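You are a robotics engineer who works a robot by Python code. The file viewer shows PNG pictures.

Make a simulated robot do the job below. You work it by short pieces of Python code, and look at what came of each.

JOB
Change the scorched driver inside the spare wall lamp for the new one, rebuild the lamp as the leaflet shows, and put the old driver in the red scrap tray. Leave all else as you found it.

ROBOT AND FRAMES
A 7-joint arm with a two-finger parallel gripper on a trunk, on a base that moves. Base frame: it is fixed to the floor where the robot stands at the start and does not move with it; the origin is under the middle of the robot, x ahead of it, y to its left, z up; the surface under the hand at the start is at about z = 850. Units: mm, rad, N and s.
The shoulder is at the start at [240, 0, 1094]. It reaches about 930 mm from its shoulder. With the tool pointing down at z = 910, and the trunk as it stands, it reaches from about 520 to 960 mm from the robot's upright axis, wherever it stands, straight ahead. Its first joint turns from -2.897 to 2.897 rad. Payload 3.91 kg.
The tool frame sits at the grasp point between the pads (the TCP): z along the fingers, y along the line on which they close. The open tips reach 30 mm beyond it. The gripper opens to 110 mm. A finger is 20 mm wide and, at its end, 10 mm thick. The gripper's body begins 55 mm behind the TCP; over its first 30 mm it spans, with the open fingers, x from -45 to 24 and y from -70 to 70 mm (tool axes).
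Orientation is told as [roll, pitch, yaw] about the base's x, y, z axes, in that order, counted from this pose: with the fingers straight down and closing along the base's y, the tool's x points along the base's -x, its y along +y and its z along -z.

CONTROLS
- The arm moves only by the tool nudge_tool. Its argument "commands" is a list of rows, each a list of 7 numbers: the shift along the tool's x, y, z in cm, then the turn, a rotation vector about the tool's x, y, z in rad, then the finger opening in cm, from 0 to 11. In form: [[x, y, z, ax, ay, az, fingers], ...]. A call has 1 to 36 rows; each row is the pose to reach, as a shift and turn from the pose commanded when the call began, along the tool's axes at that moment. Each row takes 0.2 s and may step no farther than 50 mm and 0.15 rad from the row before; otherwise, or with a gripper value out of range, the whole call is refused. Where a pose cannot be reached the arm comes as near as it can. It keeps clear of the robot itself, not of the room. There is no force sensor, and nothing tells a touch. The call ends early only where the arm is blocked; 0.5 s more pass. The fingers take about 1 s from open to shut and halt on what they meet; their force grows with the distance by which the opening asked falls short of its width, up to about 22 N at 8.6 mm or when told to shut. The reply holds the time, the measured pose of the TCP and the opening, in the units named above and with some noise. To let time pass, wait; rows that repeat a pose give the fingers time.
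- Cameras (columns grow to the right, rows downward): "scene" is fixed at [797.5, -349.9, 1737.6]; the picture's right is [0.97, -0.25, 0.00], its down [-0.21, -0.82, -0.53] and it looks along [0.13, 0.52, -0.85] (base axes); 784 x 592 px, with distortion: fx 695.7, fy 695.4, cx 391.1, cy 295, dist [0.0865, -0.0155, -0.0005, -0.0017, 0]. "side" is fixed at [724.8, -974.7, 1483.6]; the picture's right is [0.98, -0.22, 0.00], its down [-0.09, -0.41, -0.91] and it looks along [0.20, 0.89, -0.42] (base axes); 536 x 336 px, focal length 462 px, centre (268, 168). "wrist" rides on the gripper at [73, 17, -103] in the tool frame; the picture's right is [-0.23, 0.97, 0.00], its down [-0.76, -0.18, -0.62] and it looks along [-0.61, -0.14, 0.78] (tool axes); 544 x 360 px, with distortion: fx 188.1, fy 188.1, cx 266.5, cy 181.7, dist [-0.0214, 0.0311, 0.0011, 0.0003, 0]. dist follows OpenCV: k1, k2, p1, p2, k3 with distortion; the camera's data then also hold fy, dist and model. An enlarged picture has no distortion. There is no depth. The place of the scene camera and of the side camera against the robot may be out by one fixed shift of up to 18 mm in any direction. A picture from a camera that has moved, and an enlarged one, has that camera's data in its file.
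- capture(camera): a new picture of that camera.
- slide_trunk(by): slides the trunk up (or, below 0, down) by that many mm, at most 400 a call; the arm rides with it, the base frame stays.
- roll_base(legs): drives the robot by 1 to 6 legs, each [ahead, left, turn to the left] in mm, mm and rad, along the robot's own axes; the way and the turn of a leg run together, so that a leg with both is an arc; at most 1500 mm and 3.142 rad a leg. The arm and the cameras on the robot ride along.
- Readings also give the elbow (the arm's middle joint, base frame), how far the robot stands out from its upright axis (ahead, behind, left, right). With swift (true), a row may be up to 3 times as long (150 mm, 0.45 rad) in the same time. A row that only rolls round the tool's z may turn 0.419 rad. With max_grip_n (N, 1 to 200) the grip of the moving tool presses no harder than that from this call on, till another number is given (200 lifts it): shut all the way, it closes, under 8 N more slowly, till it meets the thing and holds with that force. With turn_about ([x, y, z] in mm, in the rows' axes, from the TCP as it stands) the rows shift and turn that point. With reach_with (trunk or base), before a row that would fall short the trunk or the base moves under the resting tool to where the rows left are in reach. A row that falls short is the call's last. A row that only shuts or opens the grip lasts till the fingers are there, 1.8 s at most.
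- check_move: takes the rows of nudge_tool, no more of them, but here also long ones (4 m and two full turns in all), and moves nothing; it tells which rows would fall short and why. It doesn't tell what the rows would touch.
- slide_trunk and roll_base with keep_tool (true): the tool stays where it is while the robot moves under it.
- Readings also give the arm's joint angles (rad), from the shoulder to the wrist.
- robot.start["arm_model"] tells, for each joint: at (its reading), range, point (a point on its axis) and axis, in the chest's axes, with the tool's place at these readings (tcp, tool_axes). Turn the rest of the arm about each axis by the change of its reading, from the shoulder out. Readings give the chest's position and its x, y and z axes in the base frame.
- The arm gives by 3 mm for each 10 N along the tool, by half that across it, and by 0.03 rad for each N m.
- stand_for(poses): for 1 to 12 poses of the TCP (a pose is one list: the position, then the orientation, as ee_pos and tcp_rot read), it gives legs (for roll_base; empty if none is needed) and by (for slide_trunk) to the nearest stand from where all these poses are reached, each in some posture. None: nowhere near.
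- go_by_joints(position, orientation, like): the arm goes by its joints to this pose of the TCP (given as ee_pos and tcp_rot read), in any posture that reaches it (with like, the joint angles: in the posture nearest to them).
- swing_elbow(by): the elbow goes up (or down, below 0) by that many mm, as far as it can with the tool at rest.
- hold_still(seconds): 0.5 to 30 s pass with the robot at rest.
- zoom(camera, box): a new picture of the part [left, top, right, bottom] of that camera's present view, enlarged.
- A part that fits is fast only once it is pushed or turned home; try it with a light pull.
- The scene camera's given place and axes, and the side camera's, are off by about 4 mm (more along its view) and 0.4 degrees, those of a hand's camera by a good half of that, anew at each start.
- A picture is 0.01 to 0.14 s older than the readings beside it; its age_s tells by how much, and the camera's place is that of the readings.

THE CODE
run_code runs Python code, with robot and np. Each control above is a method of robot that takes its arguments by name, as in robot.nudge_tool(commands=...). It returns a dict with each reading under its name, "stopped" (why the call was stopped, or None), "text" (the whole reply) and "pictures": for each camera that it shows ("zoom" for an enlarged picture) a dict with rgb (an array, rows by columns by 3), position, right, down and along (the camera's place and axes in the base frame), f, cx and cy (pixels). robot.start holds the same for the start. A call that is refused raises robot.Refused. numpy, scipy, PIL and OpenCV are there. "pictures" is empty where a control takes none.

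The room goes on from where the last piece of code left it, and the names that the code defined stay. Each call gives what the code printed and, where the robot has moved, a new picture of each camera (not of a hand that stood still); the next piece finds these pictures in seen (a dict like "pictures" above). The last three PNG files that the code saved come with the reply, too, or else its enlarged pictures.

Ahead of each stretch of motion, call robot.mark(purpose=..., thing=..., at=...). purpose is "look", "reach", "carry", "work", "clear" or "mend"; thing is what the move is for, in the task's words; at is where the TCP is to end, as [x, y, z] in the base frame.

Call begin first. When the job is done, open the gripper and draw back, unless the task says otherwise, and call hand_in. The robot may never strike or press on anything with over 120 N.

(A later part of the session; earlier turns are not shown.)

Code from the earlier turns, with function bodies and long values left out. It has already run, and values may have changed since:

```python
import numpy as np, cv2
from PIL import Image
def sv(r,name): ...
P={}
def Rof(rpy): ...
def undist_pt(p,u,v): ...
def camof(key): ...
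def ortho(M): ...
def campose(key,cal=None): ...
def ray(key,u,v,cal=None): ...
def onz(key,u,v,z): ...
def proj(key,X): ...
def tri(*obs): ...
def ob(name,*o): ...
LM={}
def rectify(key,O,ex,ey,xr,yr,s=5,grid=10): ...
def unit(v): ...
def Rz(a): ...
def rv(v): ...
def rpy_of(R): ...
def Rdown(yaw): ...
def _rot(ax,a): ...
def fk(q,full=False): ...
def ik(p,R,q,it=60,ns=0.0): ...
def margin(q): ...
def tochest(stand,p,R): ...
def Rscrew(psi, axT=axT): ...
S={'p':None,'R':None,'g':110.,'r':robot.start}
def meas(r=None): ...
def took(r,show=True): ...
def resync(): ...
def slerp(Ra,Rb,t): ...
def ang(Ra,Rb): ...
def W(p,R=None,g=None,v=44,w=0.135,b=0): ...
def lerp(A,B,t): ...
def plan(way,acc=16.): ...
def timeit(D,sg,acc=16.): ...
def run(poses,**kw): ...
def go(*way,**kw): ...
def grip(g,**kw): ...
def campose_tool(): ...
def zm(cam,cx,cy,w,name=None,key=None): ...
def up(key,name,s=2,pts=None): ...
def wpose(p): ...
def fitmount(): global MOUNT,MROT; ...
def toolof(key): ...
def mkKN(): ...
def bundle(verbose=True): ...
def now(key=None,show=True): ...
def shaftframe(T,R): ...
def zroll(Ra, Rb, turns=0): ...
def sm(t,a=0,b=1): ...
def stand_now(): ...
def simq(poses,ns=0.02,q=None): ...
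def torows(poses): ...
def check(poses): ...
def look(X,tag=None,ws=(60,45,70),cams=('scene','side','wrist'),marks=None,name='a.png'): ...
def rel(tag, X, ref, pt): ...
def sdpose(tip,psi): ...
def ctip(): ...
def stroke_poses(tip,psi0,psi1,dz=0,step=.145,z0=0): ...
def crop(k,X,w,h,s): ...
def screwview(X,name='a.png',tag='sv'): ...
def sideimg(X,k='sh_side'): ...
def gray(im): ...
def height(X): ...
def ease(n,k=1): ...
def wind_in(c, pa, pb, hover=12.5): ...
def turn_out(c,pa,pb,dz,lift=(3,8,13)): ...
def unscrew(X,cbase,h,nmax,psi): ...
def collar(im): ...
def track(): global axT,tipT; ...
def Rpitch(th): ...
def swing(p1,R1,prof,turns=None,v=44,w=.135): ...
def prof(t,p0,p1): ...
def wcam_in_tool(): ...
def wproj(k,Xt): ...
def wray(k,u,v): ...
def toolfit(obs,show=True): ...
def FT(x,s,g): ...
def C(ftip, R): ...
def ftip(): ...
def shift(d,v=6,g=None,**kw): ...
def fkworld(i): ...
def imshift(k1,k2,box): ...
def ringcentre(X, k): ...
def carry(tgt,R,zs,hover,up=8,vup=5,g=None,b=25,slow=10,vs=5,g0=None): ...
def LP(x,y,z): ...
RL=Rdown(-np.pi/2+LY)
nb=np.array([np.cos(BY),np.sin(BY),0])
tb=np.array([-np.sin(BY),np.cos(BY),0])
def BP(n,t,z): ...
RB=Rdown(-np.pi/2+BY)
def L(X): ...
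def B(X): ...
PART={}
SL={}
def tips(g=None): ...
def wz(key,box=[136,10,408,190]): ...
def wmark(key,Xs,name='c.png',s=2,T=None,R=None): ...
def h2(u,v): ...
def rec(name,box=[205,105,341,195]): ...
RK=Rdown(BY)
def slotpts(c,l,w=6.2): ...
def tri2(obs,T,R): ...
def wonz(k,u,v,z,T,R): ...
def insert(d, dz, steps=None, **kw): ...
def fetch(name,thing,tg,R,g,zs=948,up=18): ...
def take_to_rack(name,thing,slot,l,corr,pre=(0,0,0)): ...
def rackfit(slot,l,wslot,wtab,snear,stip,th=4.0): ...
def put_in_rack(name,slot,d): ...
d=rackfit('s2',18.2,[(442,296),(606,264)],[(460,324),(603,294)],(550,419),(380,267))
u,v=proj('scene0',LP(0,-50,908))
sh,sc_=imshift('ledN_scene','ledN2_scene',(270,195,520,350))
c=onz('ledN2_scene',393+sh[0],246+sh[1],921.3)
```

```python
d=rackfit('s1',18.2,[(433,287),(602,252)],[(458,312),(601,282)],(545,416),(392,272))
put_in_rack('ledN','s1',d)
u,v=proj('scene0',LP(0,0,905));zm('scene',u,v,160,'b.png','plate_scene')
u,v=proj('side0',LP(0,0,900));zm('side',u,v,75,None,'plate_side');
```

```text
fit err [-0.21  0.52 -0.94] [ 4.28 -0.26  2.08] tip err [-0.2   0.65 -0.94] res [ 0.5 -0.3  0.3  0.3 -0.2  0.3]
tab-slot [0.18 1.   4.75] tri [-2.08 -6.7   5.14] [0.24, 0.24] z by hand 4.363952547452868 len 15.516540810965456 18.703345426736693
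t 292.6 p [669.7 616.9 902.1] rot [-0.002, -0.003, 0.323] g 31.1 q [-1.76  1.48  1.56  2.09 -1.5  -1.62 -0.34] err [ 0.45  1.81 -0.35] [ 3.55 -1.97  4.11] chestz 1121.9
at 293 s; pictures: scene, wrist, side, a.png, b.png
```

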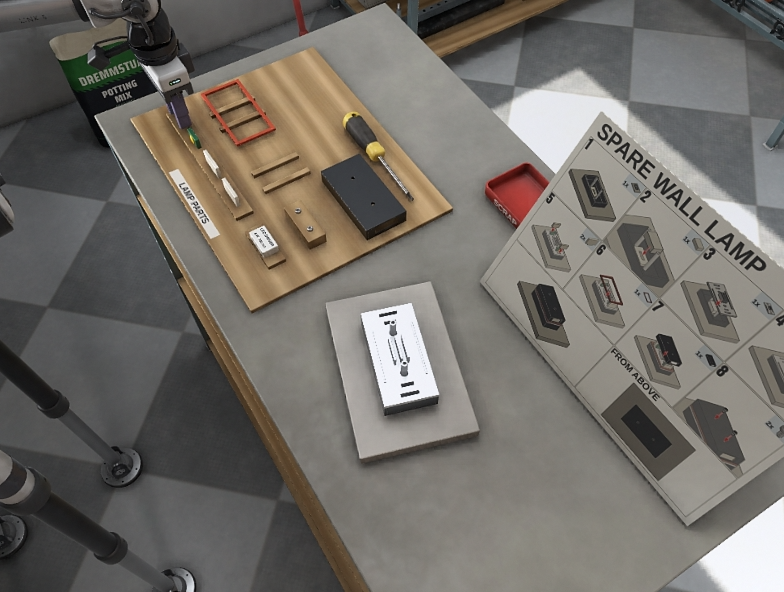

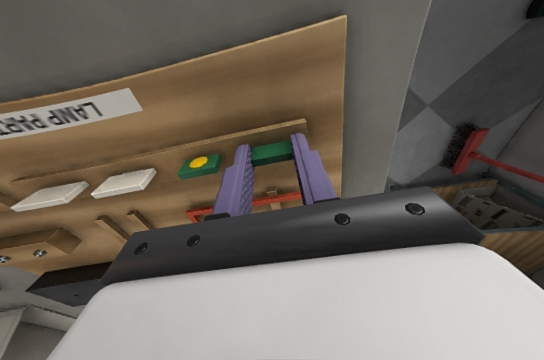

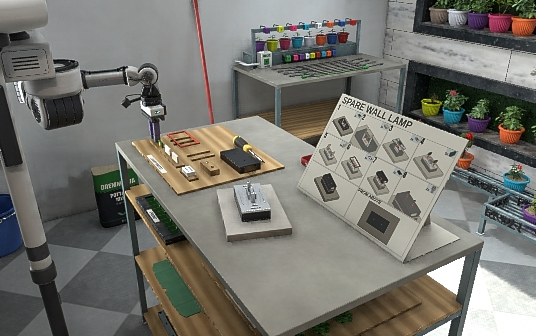

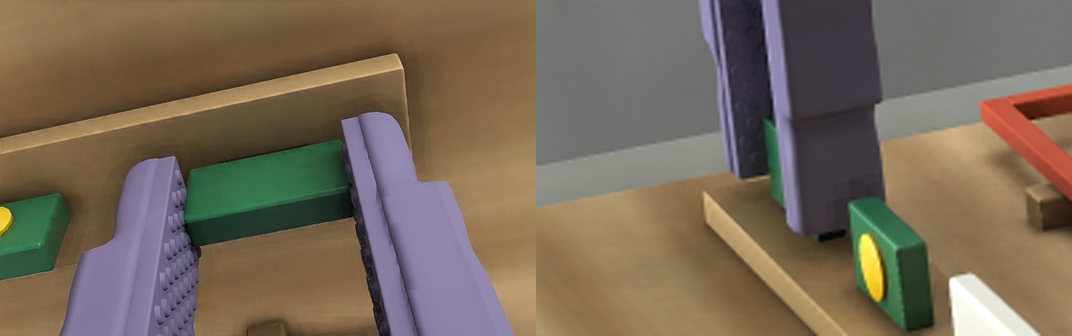

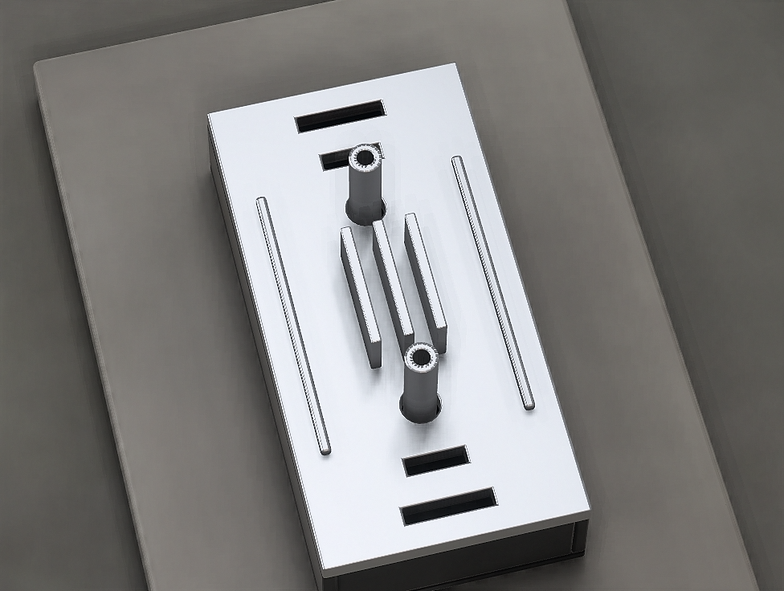

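```python
def platepose(k,pts,z=901.8):
    c=np.array([L(onz(k,*p,z)) for p in pts]);m=c.mean(0);d=(c[0]+c[1]-c[2]-c[3]);print(c[:,:2].ravel(),'centre',m,'yaw',-np.arctan2(d[0],d[1]));return m,-np.arctan2(d[0],d[1])
m,yw=platepose('plate_scene',[(208,114),(456,63),(321,570),(590,509)])
print('fins',[L(onz('plate_scene',*p,918))[:2] for p in[(340,229),(414,212),(369,343),(446,326)]])
print('slots',[np.mean([L(onz('plate_scene',*p,901.8))[:2] for p in q],0) for q in[[(294,118),(382,99),(299,135),(387,116)],[(401,459),(467,444),(405,477),(471,462)],[(399,508),(494,486),(404,527),(499,505)]]])
robot.mark(purpose='clear',thing='near LED board',at=(S['p']+[0,0,30]).tolist())
grip(42)
fetch('plate','plate',LP(m[0]-.2,m[1]+.6,906.3),RL,31)
wmark(wz('d_wrist'),[PART['postF'],LP(m[0]-36.5,m[1]+71.5,901.8),LP(m[0]+36.5,m[1]+71.5,901.8)],s=2)
```

```text
[-36.29  70.19  36.28  70.16 -36.95 -72.3   36.19 -72.1 ] centre [ -0.19  -1.01 901.8 ] yaw -0.0026484383489016458
fins [array([-10.55,  16.72]), array([10.33, 17.13]), array([-11.06, -18.77]), array([ 10.18, -18.66])]
slots [array([ 0.01, 60.45]), array([  0.06, -48.97]), array([  0.13, -62.67])]
t 293.4 p [669.6 616.9 902.1] rot [-0.002, -0.005, 0.323] g 42.0 q [-1.76  1.48  1.56  2.09 -1.5  -1.62 -0.34] err [ 0.35  1.81 -0.35] [ 4.18 -3.87  4.11] chestz 1121.9 
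t 298.1 p [911.   72.6 936.1] rot [0.001, 0.002, -1.579] g 31.0 q [-0.22  1.6   1.53  1.82 -1.61 -1.6   0.29] err [-1.3  -0.45 -1.9 ] [6.49 0.49 5.3 ] chestz 1117.0
at 298 s; pictures: scene, wrist, side, c.png
```

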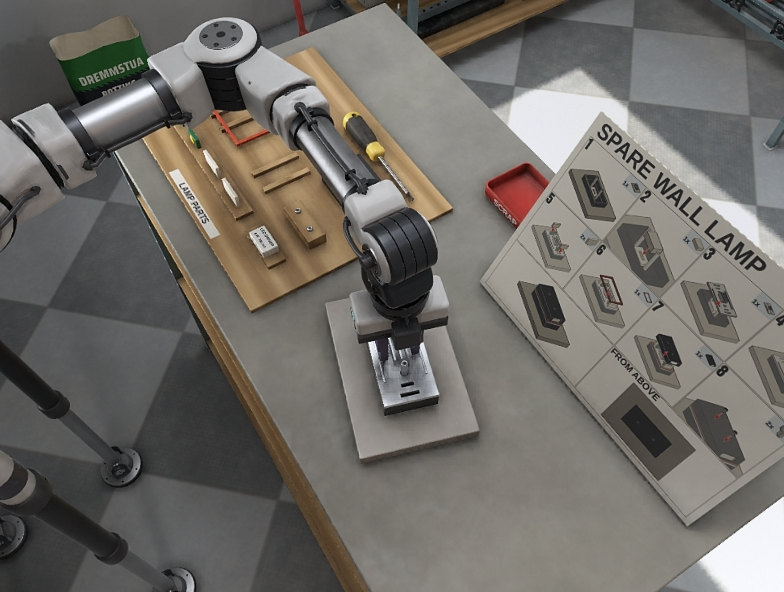

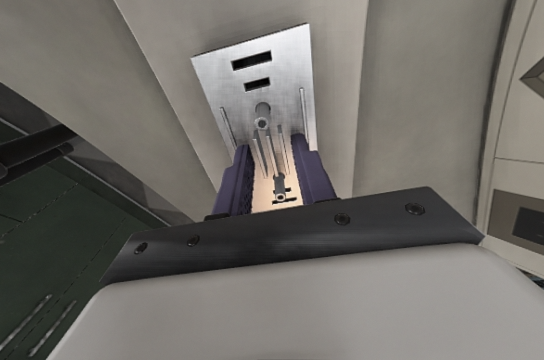

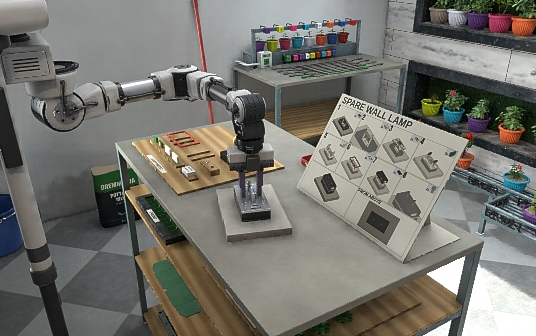

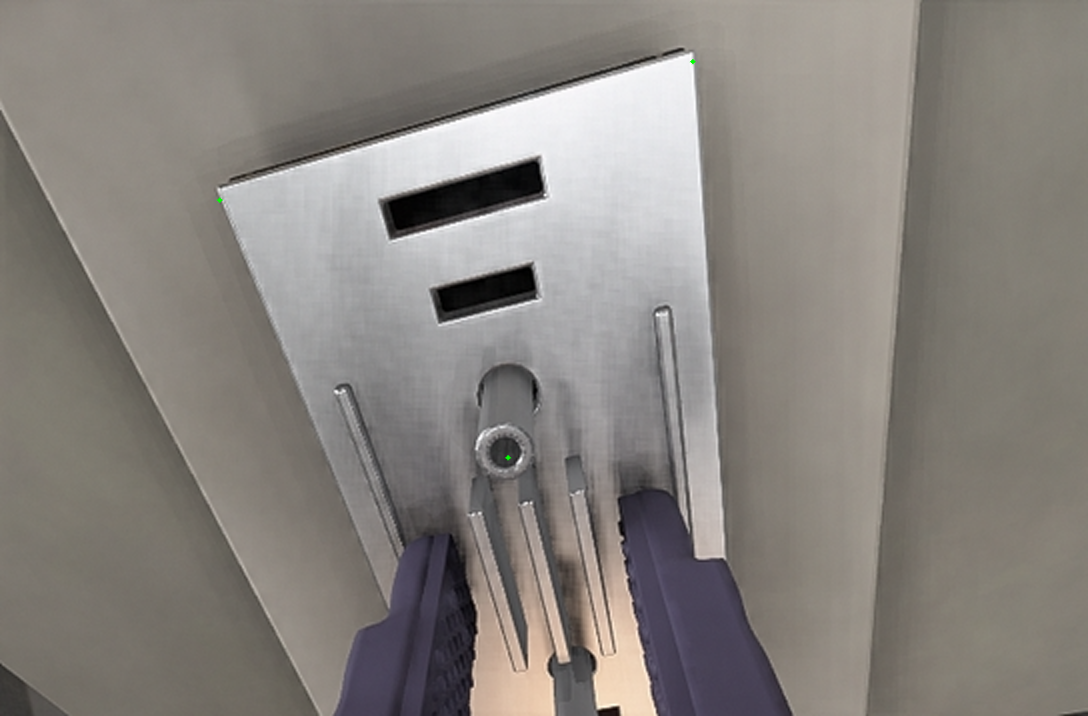

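```python
grip(0);rec('plate0',[136,10,408,190])
RAIL_P=BP(918.9,184.0,866.3);RAIL_G=BP(919.2,343.7,866.3)
robot.mark(purpose='carry',thing='plate to the near rails',at=(RAIL_P+[0,0,41]).tolist())
go(W(S['p']+[0,0,8],S['R'],v=3),W(S['p']+[0,0,40],S['R'],v=7))
rec('plate0b',[136,10,408,190])
u,v=proj('side0',LP(0,0,915));zm('side',u,v,80,'b.png','plate0b_side')
Image.fromarray(np.hstack([P['plate0_wrist']['rgb'],P['plate0b_wrist']['rgb']])).save('a.png')
```

```text
t 298.9 p [911.   72.6 936.1] rot [0.002, 0.0, -1.589] g 20.6 q [-0.22  1.6   1.53  1.82 -1.6  -1.6   0.3 ] err [-1.3  -0.45 -1.9 ] [ 4.47 -0.51 -4.7 ] chestz 1117.0 
t 300.9 p [911.7  71.9 975.9] rot [0.002, 0.0, -1.589] g 20.6 q [-0.21  1.66  1.47  1.8  -1.68 -1.65  0.3 ] err [-0.6  -1.15 -2.1 ] [ 4.47 -0.51 -4.7 ] chestz 1114.8
at 301 s; pictures: scene, wrist, side, b.png, a.png
```

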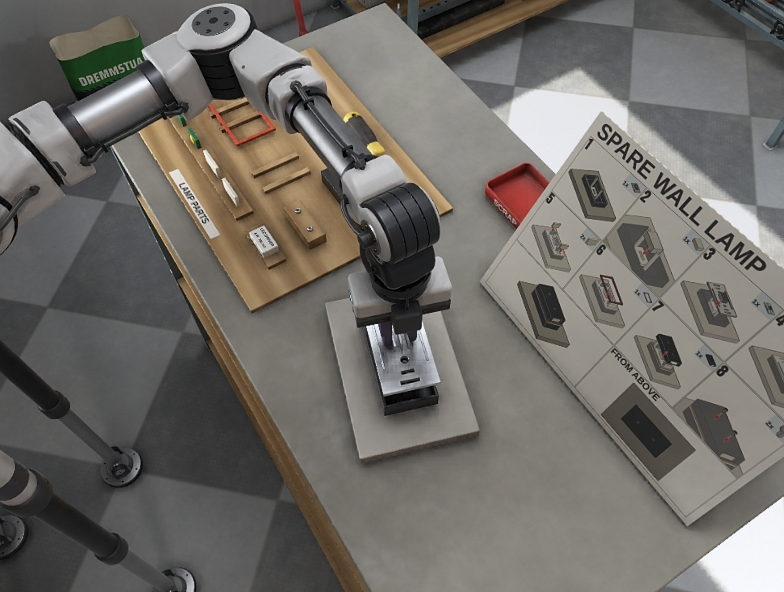

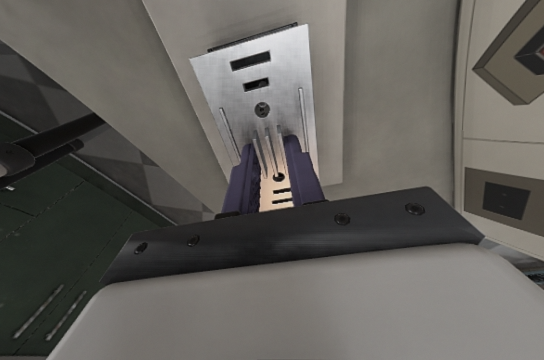

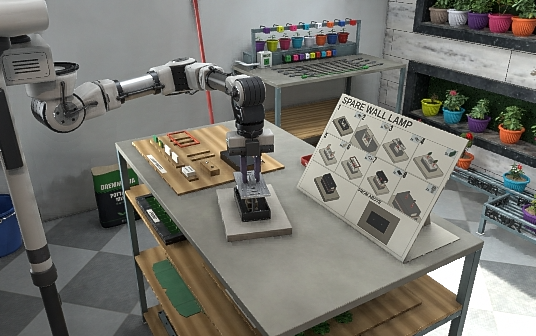

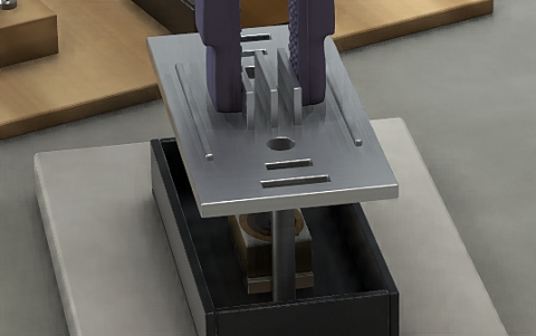

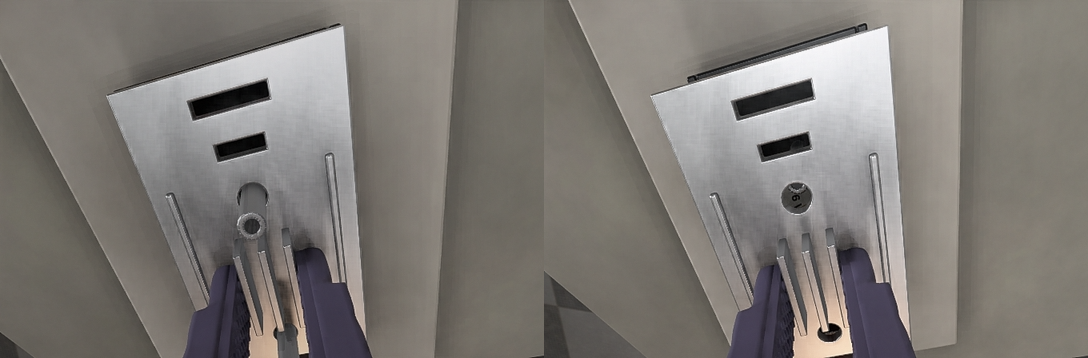

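```python
tg=RAIL_P+[0,0,10.5]+tb*-1
run(carry(tg,RB,955,0,up=0,slow=8,vs=4,b=25))
rec('plate1',[136,10,408,190])
u,v=proj('scene0',LP(0,0,895));zm('scene',u,v,130,'a.png','drv_scene')
u,v=proj('side0',LP(0,0,895));zm('side',u,v,60,None,'drv_side')
u,v=proj('side0',RAIL_P);zm('side',u,v,70,None,'t_side')
Image.fromarray(np.hstack([P['drv_side']['rgb'],P['t_side']['rgb']])).save('b.png')
```

```text
t 304.7 p [814.8 463.9 907.1] rot [-0.002, 0.001, -1.252] g 20.6 q [-1.25  1.48  1.53  2.1  -1.51 -1.65  0.72] err [-0.37  1.03 -1.4 ] [ 4.82  3.71 -0.1 ] chestz 1115.3
at 305 s; pictures: scene, wrist, side, a.png, b.png
```

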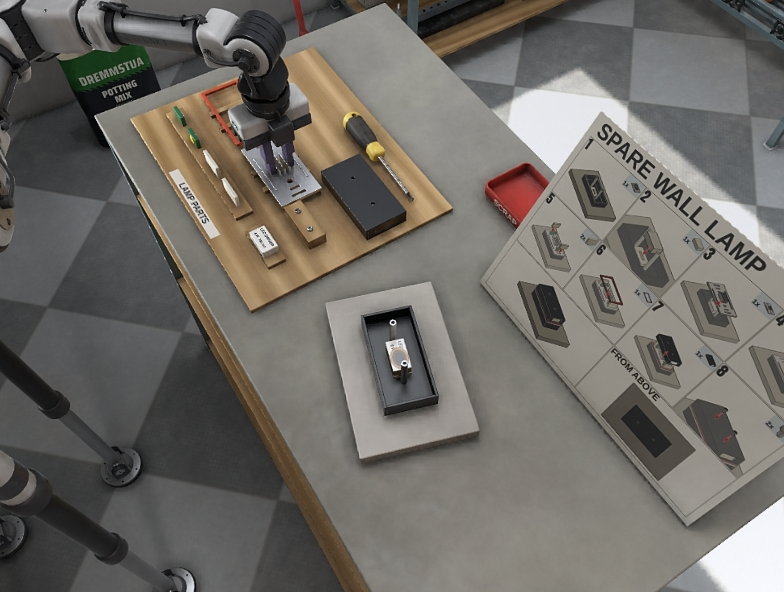

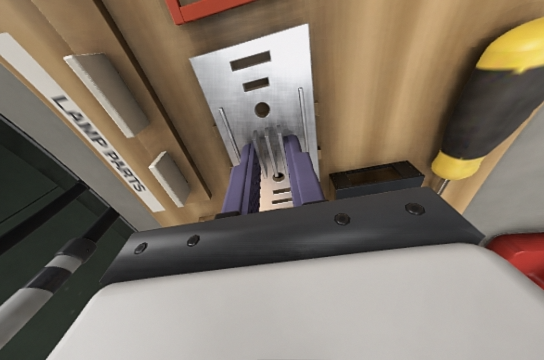

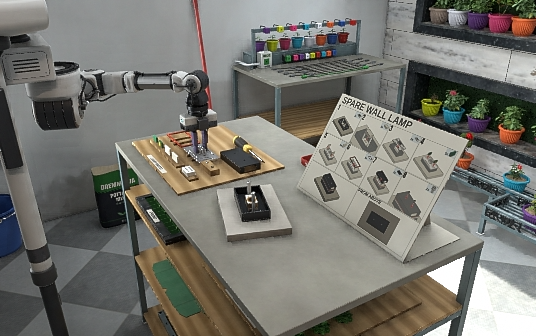

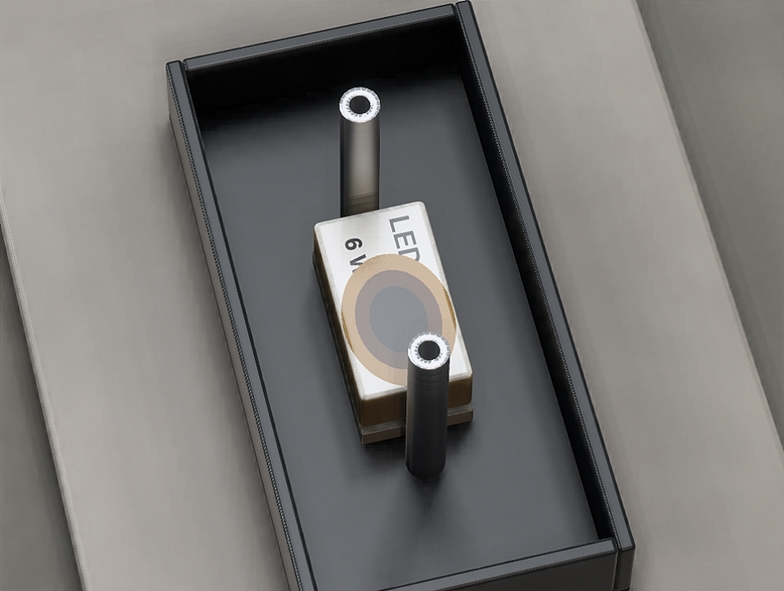

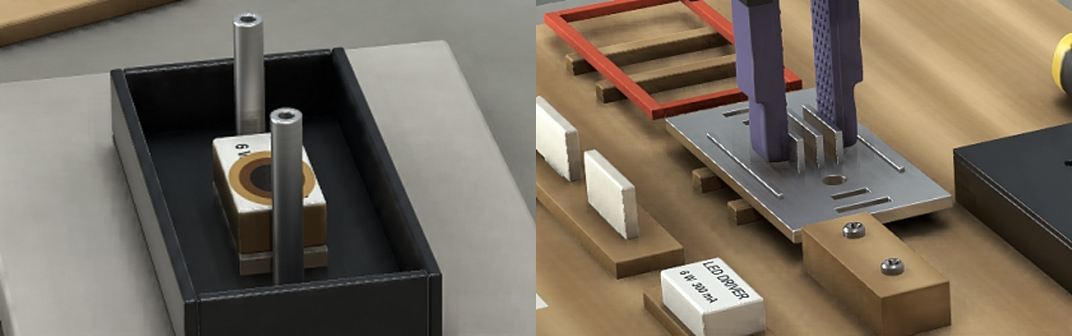

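```python
cs=[tri(('drv_scene',*a_),('drv_side',*b_)) for a_,b_ in[((314,224),(213,138)),((361,399),(237,211)),((472,375),(326,204))]]
for X,e in cs: print(L(X),e)
zt=np.mean([X[2] for X,e in cs]);m,yw=platepose('drv_scene',[(313,223),(423,200),(360,400),(473,375)],zt)
DRV=LP(*m)
print('socket',[(L(X),e) for X,e in[tri(('drv_scene',362,433),('drv_side',239,259)),tri(('drv_scene',363,445),('drv_side',240,275))]])
print('new',[B(LM[k]) for k in('drvNL','drvNR','drvFL','drvFR','dhNL','dhNR')])
NEW=np.mean([LM[k] for k in('drvNL','drvNR','drvFL','drvFR')],0);print(NEW)
T,R=toolof('wrist11')
for a_,b_ in[((188,218),(131,66)),((436,95),(5,94))]:
    X,e=tri(('tray_scene',*a_),('w11a_wrist',*b_));print('tray',B(X),e)
up('w11a_wrist',None);Image.fromarray(cv2.resize(P['w11a_wrist']['rgb'][:130,:180],None,fx=4,fy=4,interpolation=cv2.INTER_CUBIC)).save('a.png')
zm('side',312,160,45,'b.png','tray_side')
for u,v in[(160,55),(171,21),(207,19),(203,62)]: pass
print([B(onz('wrist3',u,v,872)) for u,v in[(121,62),(141,16),(183,4),(179,42)]])
```

```text
[-12.77  21.95 894.72] [0.05, 0.05]
[-13.03 -23.14 894.79] [0.21, 0.21]
[ 12.78 -22.79 893.87] [0.13, 0.13]
[-12.95  22.4   12.75  22.31 -13.05 -23.19  12.78 -23.1 ] centre [ -0.12  -0.4  894.46] yaw -0.0008814039838349148
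socket [(array([-12.93, -24.14, 879.42]), [0.16, 0.16]), (array([-12.83, -24.78, 874.43]), [0.16, 0.16])]
new [array([814.67,  41.55, 880.5 ]), array([840.35,  41.12, 880.26]), array([815.27,  87.03, 880.79]), array([840.4 ,  86.64, 880.68]), array([812.65,  24.02, 866.15]), array([842.35,  23.78, 865.88])]
[765.69 320.73 880.56]
tray [1173.61  -26.01  873.69] [9.48, 9.48]
tray [1265.19  -25.82  875.81] [1.77, 1.77]
[array([1265.26,  -28.53,  872.  ]), array([1257.78, -150.48,  872.  ]), array([1180.75, -145.06,  872.  ]), array([1177.08,  -35.96,  872.  ])]
at 305 s; pictures: a.png, b.png
```

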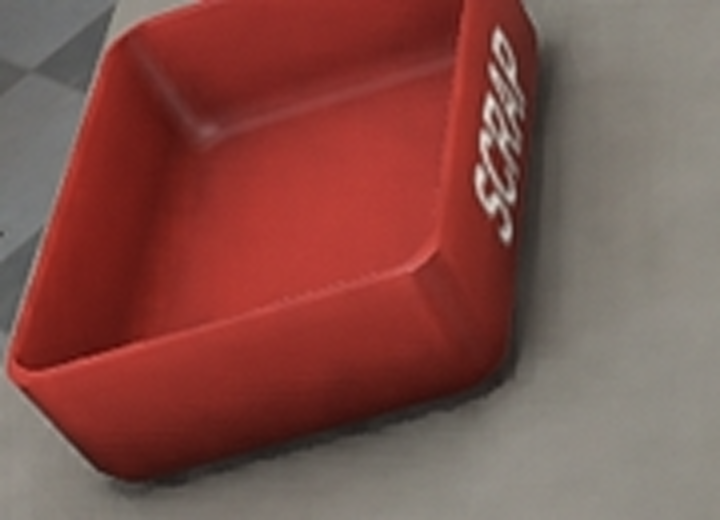

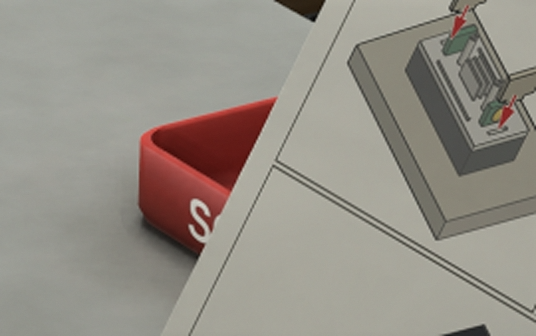

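```python
X,e=tri(('tray_scene',193,222),('w11a_wrist',108,63),('tray_side',144,137));print(B(X),e);zt=X[2]
X,e=tri(('tray_scene',436,101),('w11a_wrist',3,93));print(B(X),e)
print([B(onz('wrist3',u,v,zt)) for u,v in[(120,62),(141,16),(183,4),(179,42)]])
print([B(onz('wrist2',u,v,zt)) for u,v in[(154,76),(165,35),(205,25),(204,62)]])
for nm,ua,ub in [('leaf BL',(481,283),(297,187)),('leaf TL',(601,112),(343,93))]: print(nm,B(tri(('scene0',*ua),('side0',*ub))[0]))
print('table',B(onz('scene0',384,4,850)),B(onz('scene0',500,122,850)))
for lean in(0,.15,.25,.35):
    Rt_=rv(-tb*lean)@RB;tg=BP(1215,-72,866)
    q=simq([(*C(tg+[0,0,70],Rt_),0)]*6,ns=.1)[-1];q2=simq([(*C(tg,Rt_),0)]*6,ns=.1)[-1];print(lean,Rt_[:,2],q,q2)
```

```text
[1182.16  -27.04  875.14] [2.04, 2.17, 1.07]
[1265.42  -26.69  875.68] [0.51, 0.51]
[array([1261.7 ,  -21.73,  875.14]), array([1252.69, -139.84,  875.14]), array([1177.65, -134.55,  875.14]), array([1174.07,  -28.26,  875.14])]
[array([1267.21,  -23.38,  875.14]), array([1264.51, -152.6 ,  875.14]), array([1176.38, -142.81,  875.14]), array([1173.18,  -22.27,  875.14])]
leaf BL [1069.12 -168.41  859.16]
leaf TL [1219.37 -165.6  1118.04]
table [1305.33  476.57  850.  ] [1303.55   91.39  850.  ]
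0 [ 0.  0. -1.] [ 0.21  1.65  1.52  0.03 -1.53 -1.65  1.31  9.46] [ 0.25  1.55  1.51  0.03 -1.51 -1.55  1.35 50.98]
0.15 [ 0.14  0.05 -0.99] [-0.13  1.62  1.48  0.74 -1.46 -1.54  0.95  0.  ] [-0.14  1.52  1.51  0.76 -1.41 -1.46  0.93  0.  ]
0.25 [ 0.23  0.08 -0.97] [-0.22  1.6   1.47  0.94 -1.37 -1.48  0.84  0.  ] [-0.22  1.5   1.51  0.95 -1.31 -1.4   0.82  0.  ]
0.35 [ 0.33  0.11 -0.94] [-0.28  1.58  1.46  1.09 -1.28 -1.43  0.75  0.  ] [-0.29  1.49  1.51  1.1  -1.21 -1.34  0.73  0.  ]
at 305 s; pictures: none, as the robot has not moved
```

```python
robot.mark(purpose='clear',thing='plate',at=(S['p']+[0,0,30]).tolist())
grip(35)
tg=LP(-.3,0.2,883.5)
robot.mark(purpose='reach',thing='old driver',at=C(tg,RL)[0].tolist())
pl=carry(tg,RL,950,0,up=14,vup=16,slow=16,vs=7,b=16);print(np.array([L(p+R@[0,0,30]) for p,R,g in pl])[-9:])
run(pl)
wmark(wz('d_wrist',[182,70,364,190]),[PART['postF'],DRV,LP(-12.9,22.4,894.6),LP(12.8,22.4,894.6)],s=1)
u,v=proj('side0',LP(0,0,895));zm('side',u,v,60,'b.png');
```

```text
t 305.5 p [814.8 463.8 907.2] rot [-0.001, 0.001, -1.252] g 34.4 q [-1.25  1.48  1.53  2.1  -1.51 -1.65  0.72] err [-0.37  0.93 -1.3 ] [ 5.14  2.76 -0.1 ] chestz 1115.4 
[[-25.34  96.54 951.7 ]
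 [-14.66  56.03 951.7 ]
 [ -6.01  23.24 951.67]
 [ -0.54   2.5  943.22]
 [ -0.06   0.67 920.59]
 [ -0.06   0.67 904.04]
 [ -0.06   0.67 896.7 ]
 [ -0.06   0.67 890.  ]
 [ -0.06   0.67 885.2 ]]
t 309.6 p [911.9  74.3 913.1] rot [0.004, 0.0, -1.582] g 34.4 q [-0.22  1.58  1.56  1.82 -1.58 -1.58  0.29] err [-0.5   0.64 -2.1 ] [ 4.45 -2.5   2.31] chestz 1112.6
at 310 s; pictures: scene, wrist, side, c.png, b.png
```

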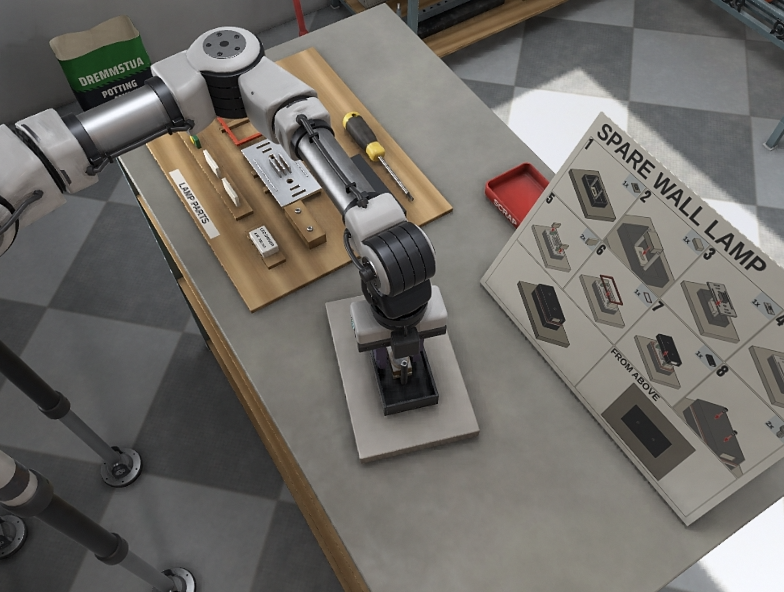

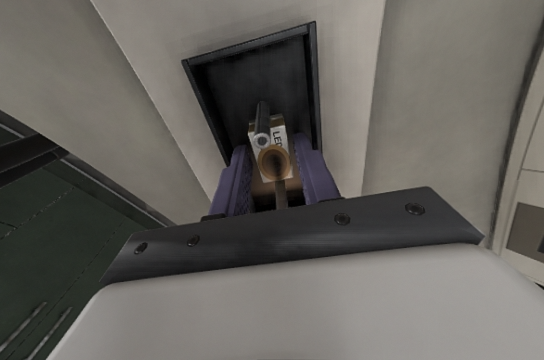

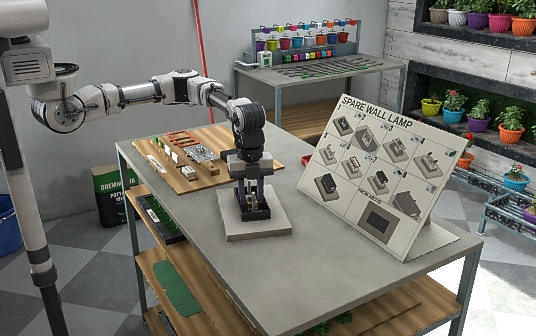

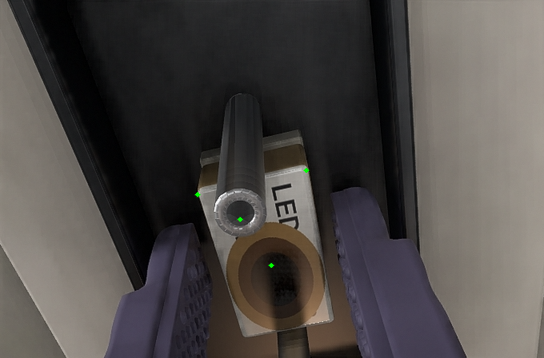

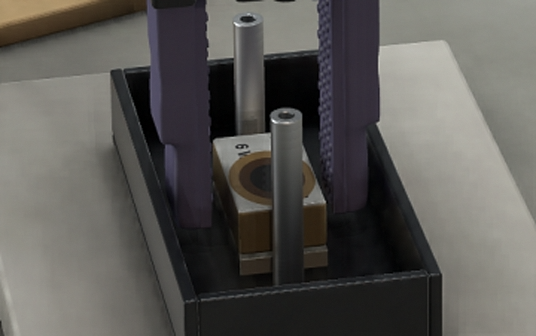

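```python
run([(S['p']+[0.2,0,0],S['R'],0.)]);rec('old0',[182,70,364,190])
u,v=proj('side0',LP(0,0,895));zm('side',u,v,60,None,'old0_side')
robot.mark(purpose='work',thing='old driver: pull it out',at=(S['p']+[0,0,12]).tolist())
go(W(S['p']+[0,0,12],S['R'],v=2.5))
rec('t',[182,70,364,190]);zm('side',u,v,60,None,'t_side')
Image.fromarray(np.vstack([np.hstack([P['old0_wrist']['rgb'][:336,:536],P['t_wrist']['rgb'][:336,:536]]),np.hstack([P['old0_side']['rgb'],P['t_side']['rgb']])])).save('a.png')
```

```text
t 310.4 p [910.7  72.6 912.6] rot [0.005, 0.0, -1.582] g 25.0 q [-0.22  1.58  1.56  1.82 -1.57 -1.58  0.29] err [-1.9  -1.06 -2.6 ] [ 4.44 -3.5   2.31] chestz 1112.6 
t 311.8 p [911.4  72.5 925.7] rot [0.004, 0.0, -1.582] g 25.0 q [-0.22  1.59  1.54  1.82 -1.59 -1.59  0.29] err [-1.2  -1.16 -1.5 ] [ 4.45 -2.5   2.31] chestz 1112.6
at 312 s; pictures: scene, wrist, side, a.png
```

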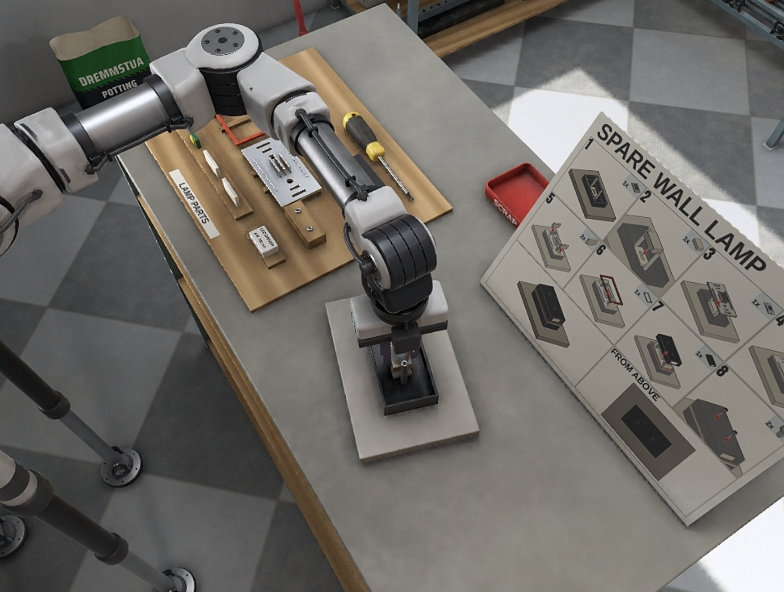

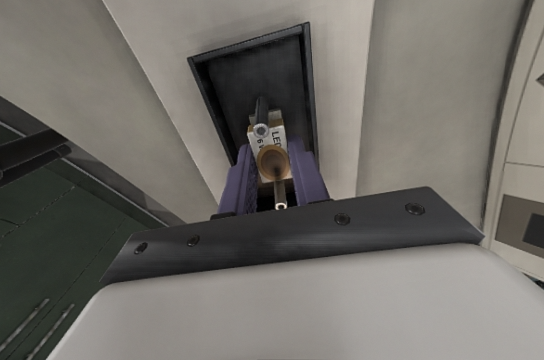

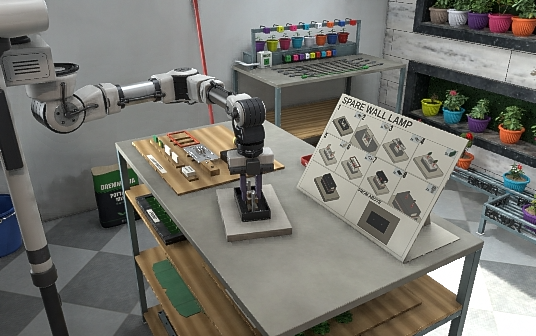

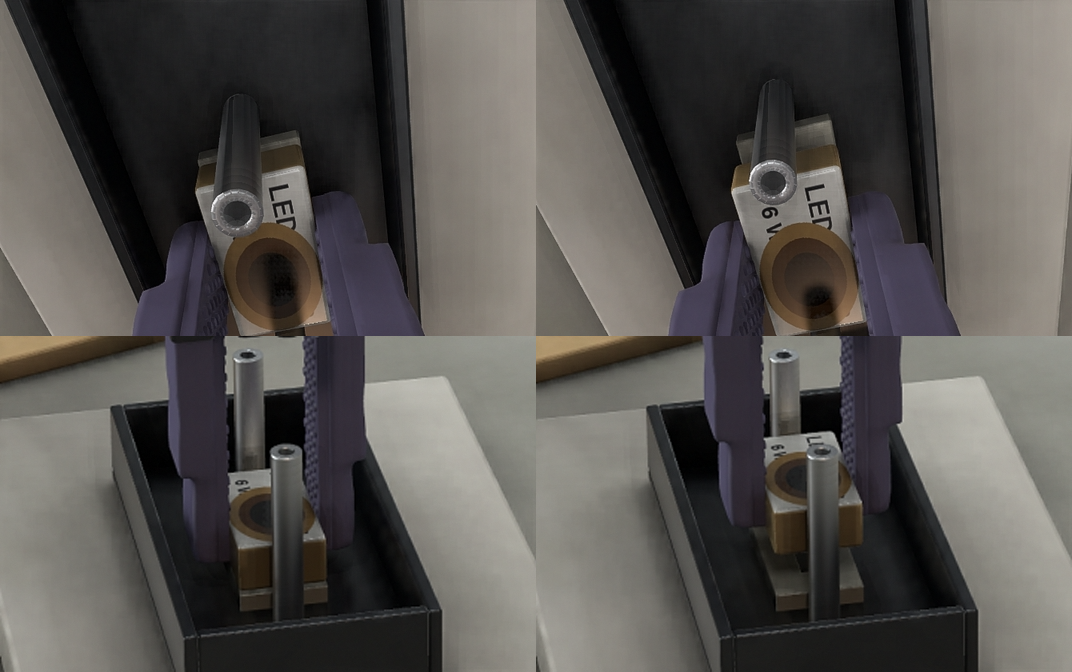

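```python
RT=rv(-tb*.15)@RB;f0=ftip();tg=BP(1219,-68,863.5)
way=[W(*C([f0[0],f0[1],962],RL),v=18,b=(16,25)),W(*C(BP(1030,-62,955),RB),b=70),W(*C(tg+[0,0,70],RT),b=(50,30)),W(*C(tg+[0,0,18],RT),v=24),W(*C(tg+[0,0,10],RT),v=6)]
pl=plan(way,acc=13);print(np.array([B(p+R@[0,0,30]) for p,R,g in pl]))
r=robot.check_move(commands=torows(pl));print(r['text'])
if 'every row' in r['text']:
    robot.mark(purpose='carry',thing='old driver to the scrap tray',at=C(tg,RT)[0].tolist())
    run(pl)
    zm('scene',520,180,110,'a.png','tr2_scene');wmark(wz('tr_wrist'),[BP(1178,-24,875),BP(1267,-24,875),BP(1178,-148,875),BP(1267,-148,875)],s=1)
    u,v=proj('scene0',LP(0,0,885));zm('scene',u,v,100,'b.png','sock_scene');u,v=proj('side0',LP(0,0,885));zm('side',u,v,50,None,'sock_side')
```

```text
[[ 889.57 -216.76  903.67]
 [ 889.57 -216.76  920.64]
 [ 889.57 -216.76  938.59]
 [ 891.21 -214.95  956.05]
 [ 906.58 -198.02  962.85]
 [ 931.91 -170.11  961.6 ]
 [ 961.39 -137.64  960.13]
 [ 991.13 -105.41  958.62]
 [1026.67  -79.69  956.08]
 [1068.65  -65.95  952.12]
 [1113.11  -64.26  947.21]
 [1156.79  -65.65  942.25]
 [1189.64  -66.69  937.1 ]
 [1211.53  -67.39  926.5 ]
 [1219.38  -67.64  904.8 ]
 [1219.38  -67.64  886.9 ]
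 [1219.38  -67.64  879.75]
 [1219.38  -67.64  875.2 ]]
every row is in reach
t 315.8 p [1174.5  316.8  904. ] rot [0.149, 0.001, -1.251] g 25.0 q [-0.12  1.55  1.55  0.72 -1.46 -1.45  0.96] err [-0.14 -0.59 -0.86] [5.14 2.76 0.9 ] chestz 1117.3
at 316 s; pictures: scene, wrist, side, a.png, c.png, b.png
```

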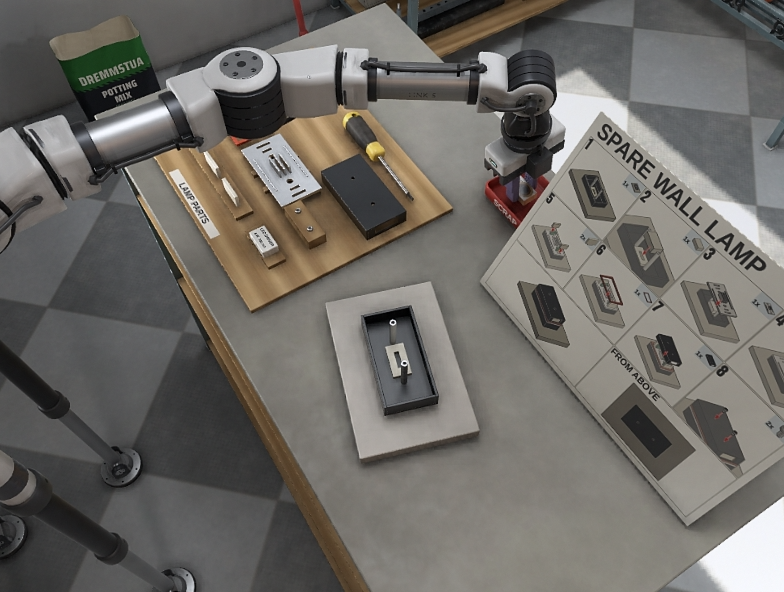

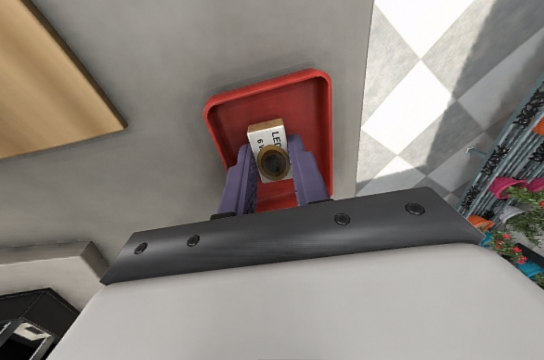

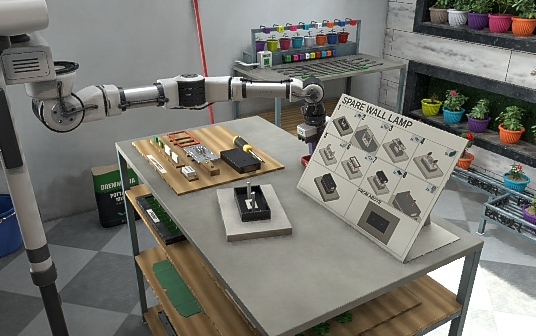

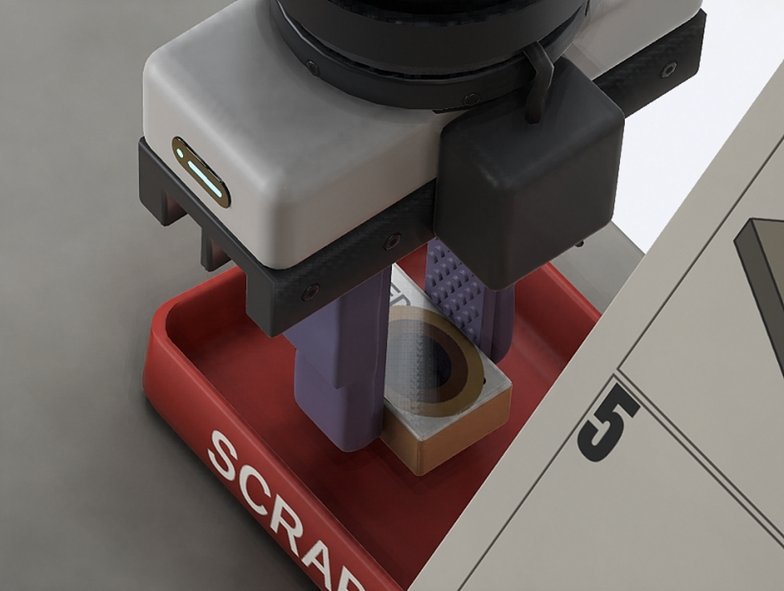

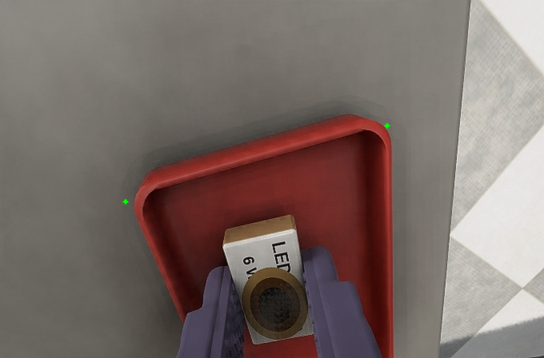

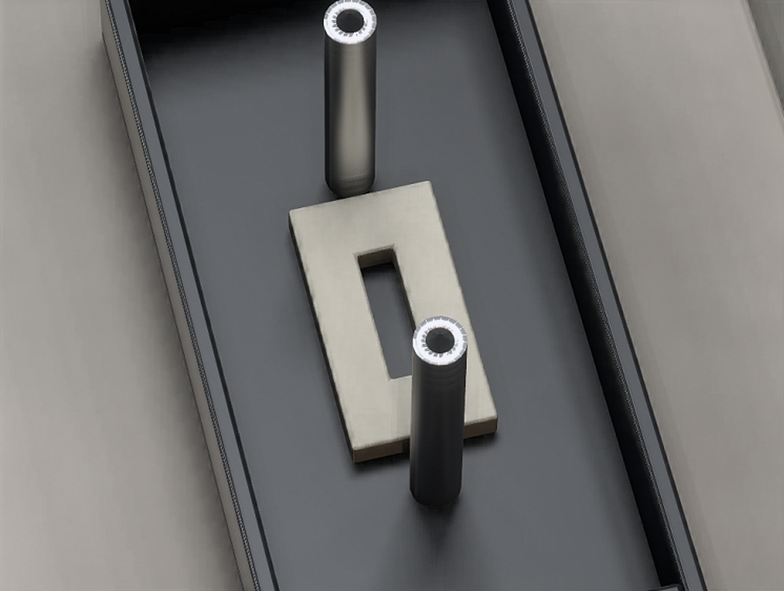

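```python
pl=plan([W(S['p']+nb*3+[0,0,-9.5],S['R'],v=4)]);pl+=[(*pl[-1][:2],42.)]
run(pl)
robot.mark(purpose='clear',thing='old driver',at=(S['p']+[0,0,60]).tolist())
f0=ftip();tg=np.array([NEW[0],NEW[1],869.5])+nb*.3
way=[W(*C(f0+[0,0,62],RT),v=26,b=(25,40)),W(*C(BP(1050,-50,930),RB),g=38,b=60),W(*C(tg+[0,0,50],RB),b=(50,22)),W(*C(tg+[0,0,9],RB),v=22),W(*C(tg,RB),v=5)]
pl=plan(way,acc=13);print(np.array([B(p+R@[0,0,30]) for p,R,g in pl]))
robot.mark(purpose='reach',thing='new driver',at=C(tg,RB)[0].tolist())
run(pl)
wmark(wz('d_wrist',[182,70,364,190]),[LM[k] for k in('drvNL','drvNR','drvFL','drvFR')],s=1)
zm('scene',520,195,110,'a.png');
```

```text
t 317.0 p [1175.3  318.3  893.7] rot [0.146, 0.002, -1.251] g 42.2 q [-0.11  1.53  1.55  0.69 -1.45 -1.43  0.97] err [-2.19 -0.03 -1.66] [5.14 5.93 0.9 ] chestz 1117.3 
[[1222.38  -67.64  871.91]
 [1222.38  -67.64  890.51]
 [1218.9   -67.27  915.24]
 [1190.6   -64.31  928.04]
 [1147.87  -59.84  929.35]
 [1104.02  -55.16  930.37]
 [1061.02  -46.81  930.74]
 [1019.95  -32.88  930.06]
 [ 981.26  -14.12  928.43]
 [ 943.07    5.5   926.63]
 [ 904.87   25.13  924.82]
 [ 871.01   42.53  923.21]
 [ 848.16   54.27  919.87]
 [ 831.43   62.87  910.21]
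 [ 828.35   64.45  890.48]
 [ 828.35   64.45  879.97]
 [ 828.35   64.45  875.08]
 [ 828.35   64.45  871.2 ]]
t 321.2 p [765.1 320.7 900.5] rot [-0.001, -0.004, -1.251] g 38.2 q [-1.1   1.52  1.58  2.41 -1.52 -1.6   0.25] err [-1.08 -0.72 -0.7 ] [0.39 1.19 0.9 ] chestz 1116.1
at 321 s; pictures: scene, wrist, side, c.png, a.png
```

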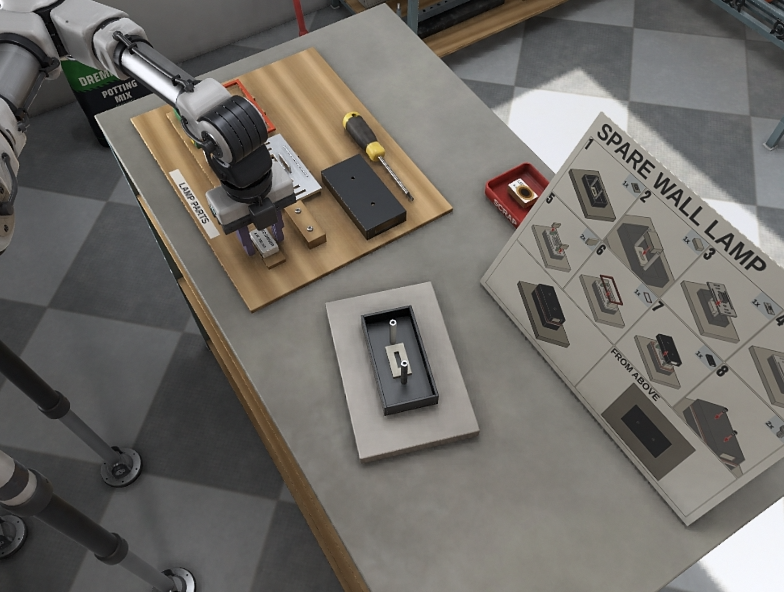

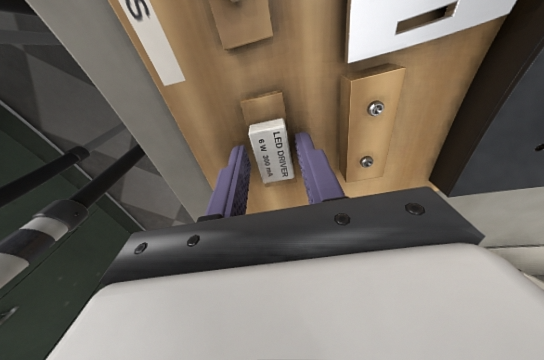

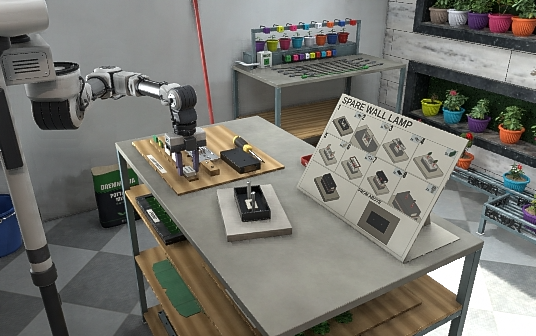

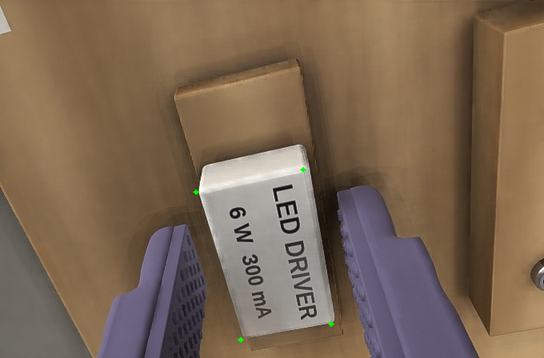

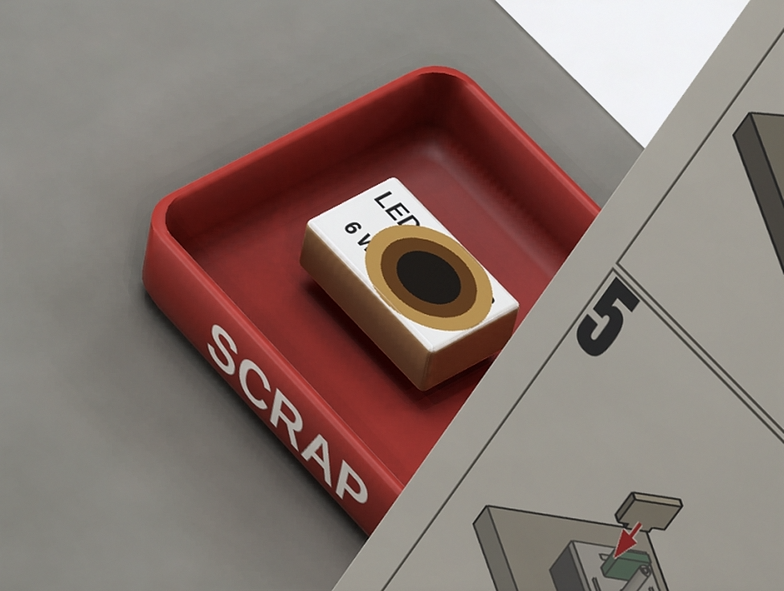

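```python
run([(S['p']+nb*.6,S['R'],0.)]);rec('new0',[182,70,364,190])
Image.fromarray(np.hstack([up('old0_wrist',None,2)[200:,250:800],up('new0_wrist',None,2)[200:,250:800]])).save('a.png')
print('slot',[L(onz('sock_scene',*p,879.6))[:2] for p in[(356,254),(394,245),(388,380)]],'socket',[L(onz('sock_scene',*p,879.6))[:2] for p in[(289,210),(430,180),(353,448),(497,417)]])
```

```text
t 322.0 p [765.5 322.1 899. ] rot [-0.001, -0.004, -1.251] g 25.5 q [-1.1   1.52  1.58  2.41 -1.52 -1.6   0.25] err [-1.25  0.49 -2.2 ] [0.39 1.19 0.9 ] chestz 1116.1 
slot [array([-3.4, 12.1]), array([ 3.52, 12.26]), array([ -3.81, -13.06])] socket [array([-12.85,  23.36]), array([12.84, 23.35]), array([-12.79, -24.25]), array([ 12.81, -24.35])]
at 322 s; pictures: scene, wrist, side, a.png
```

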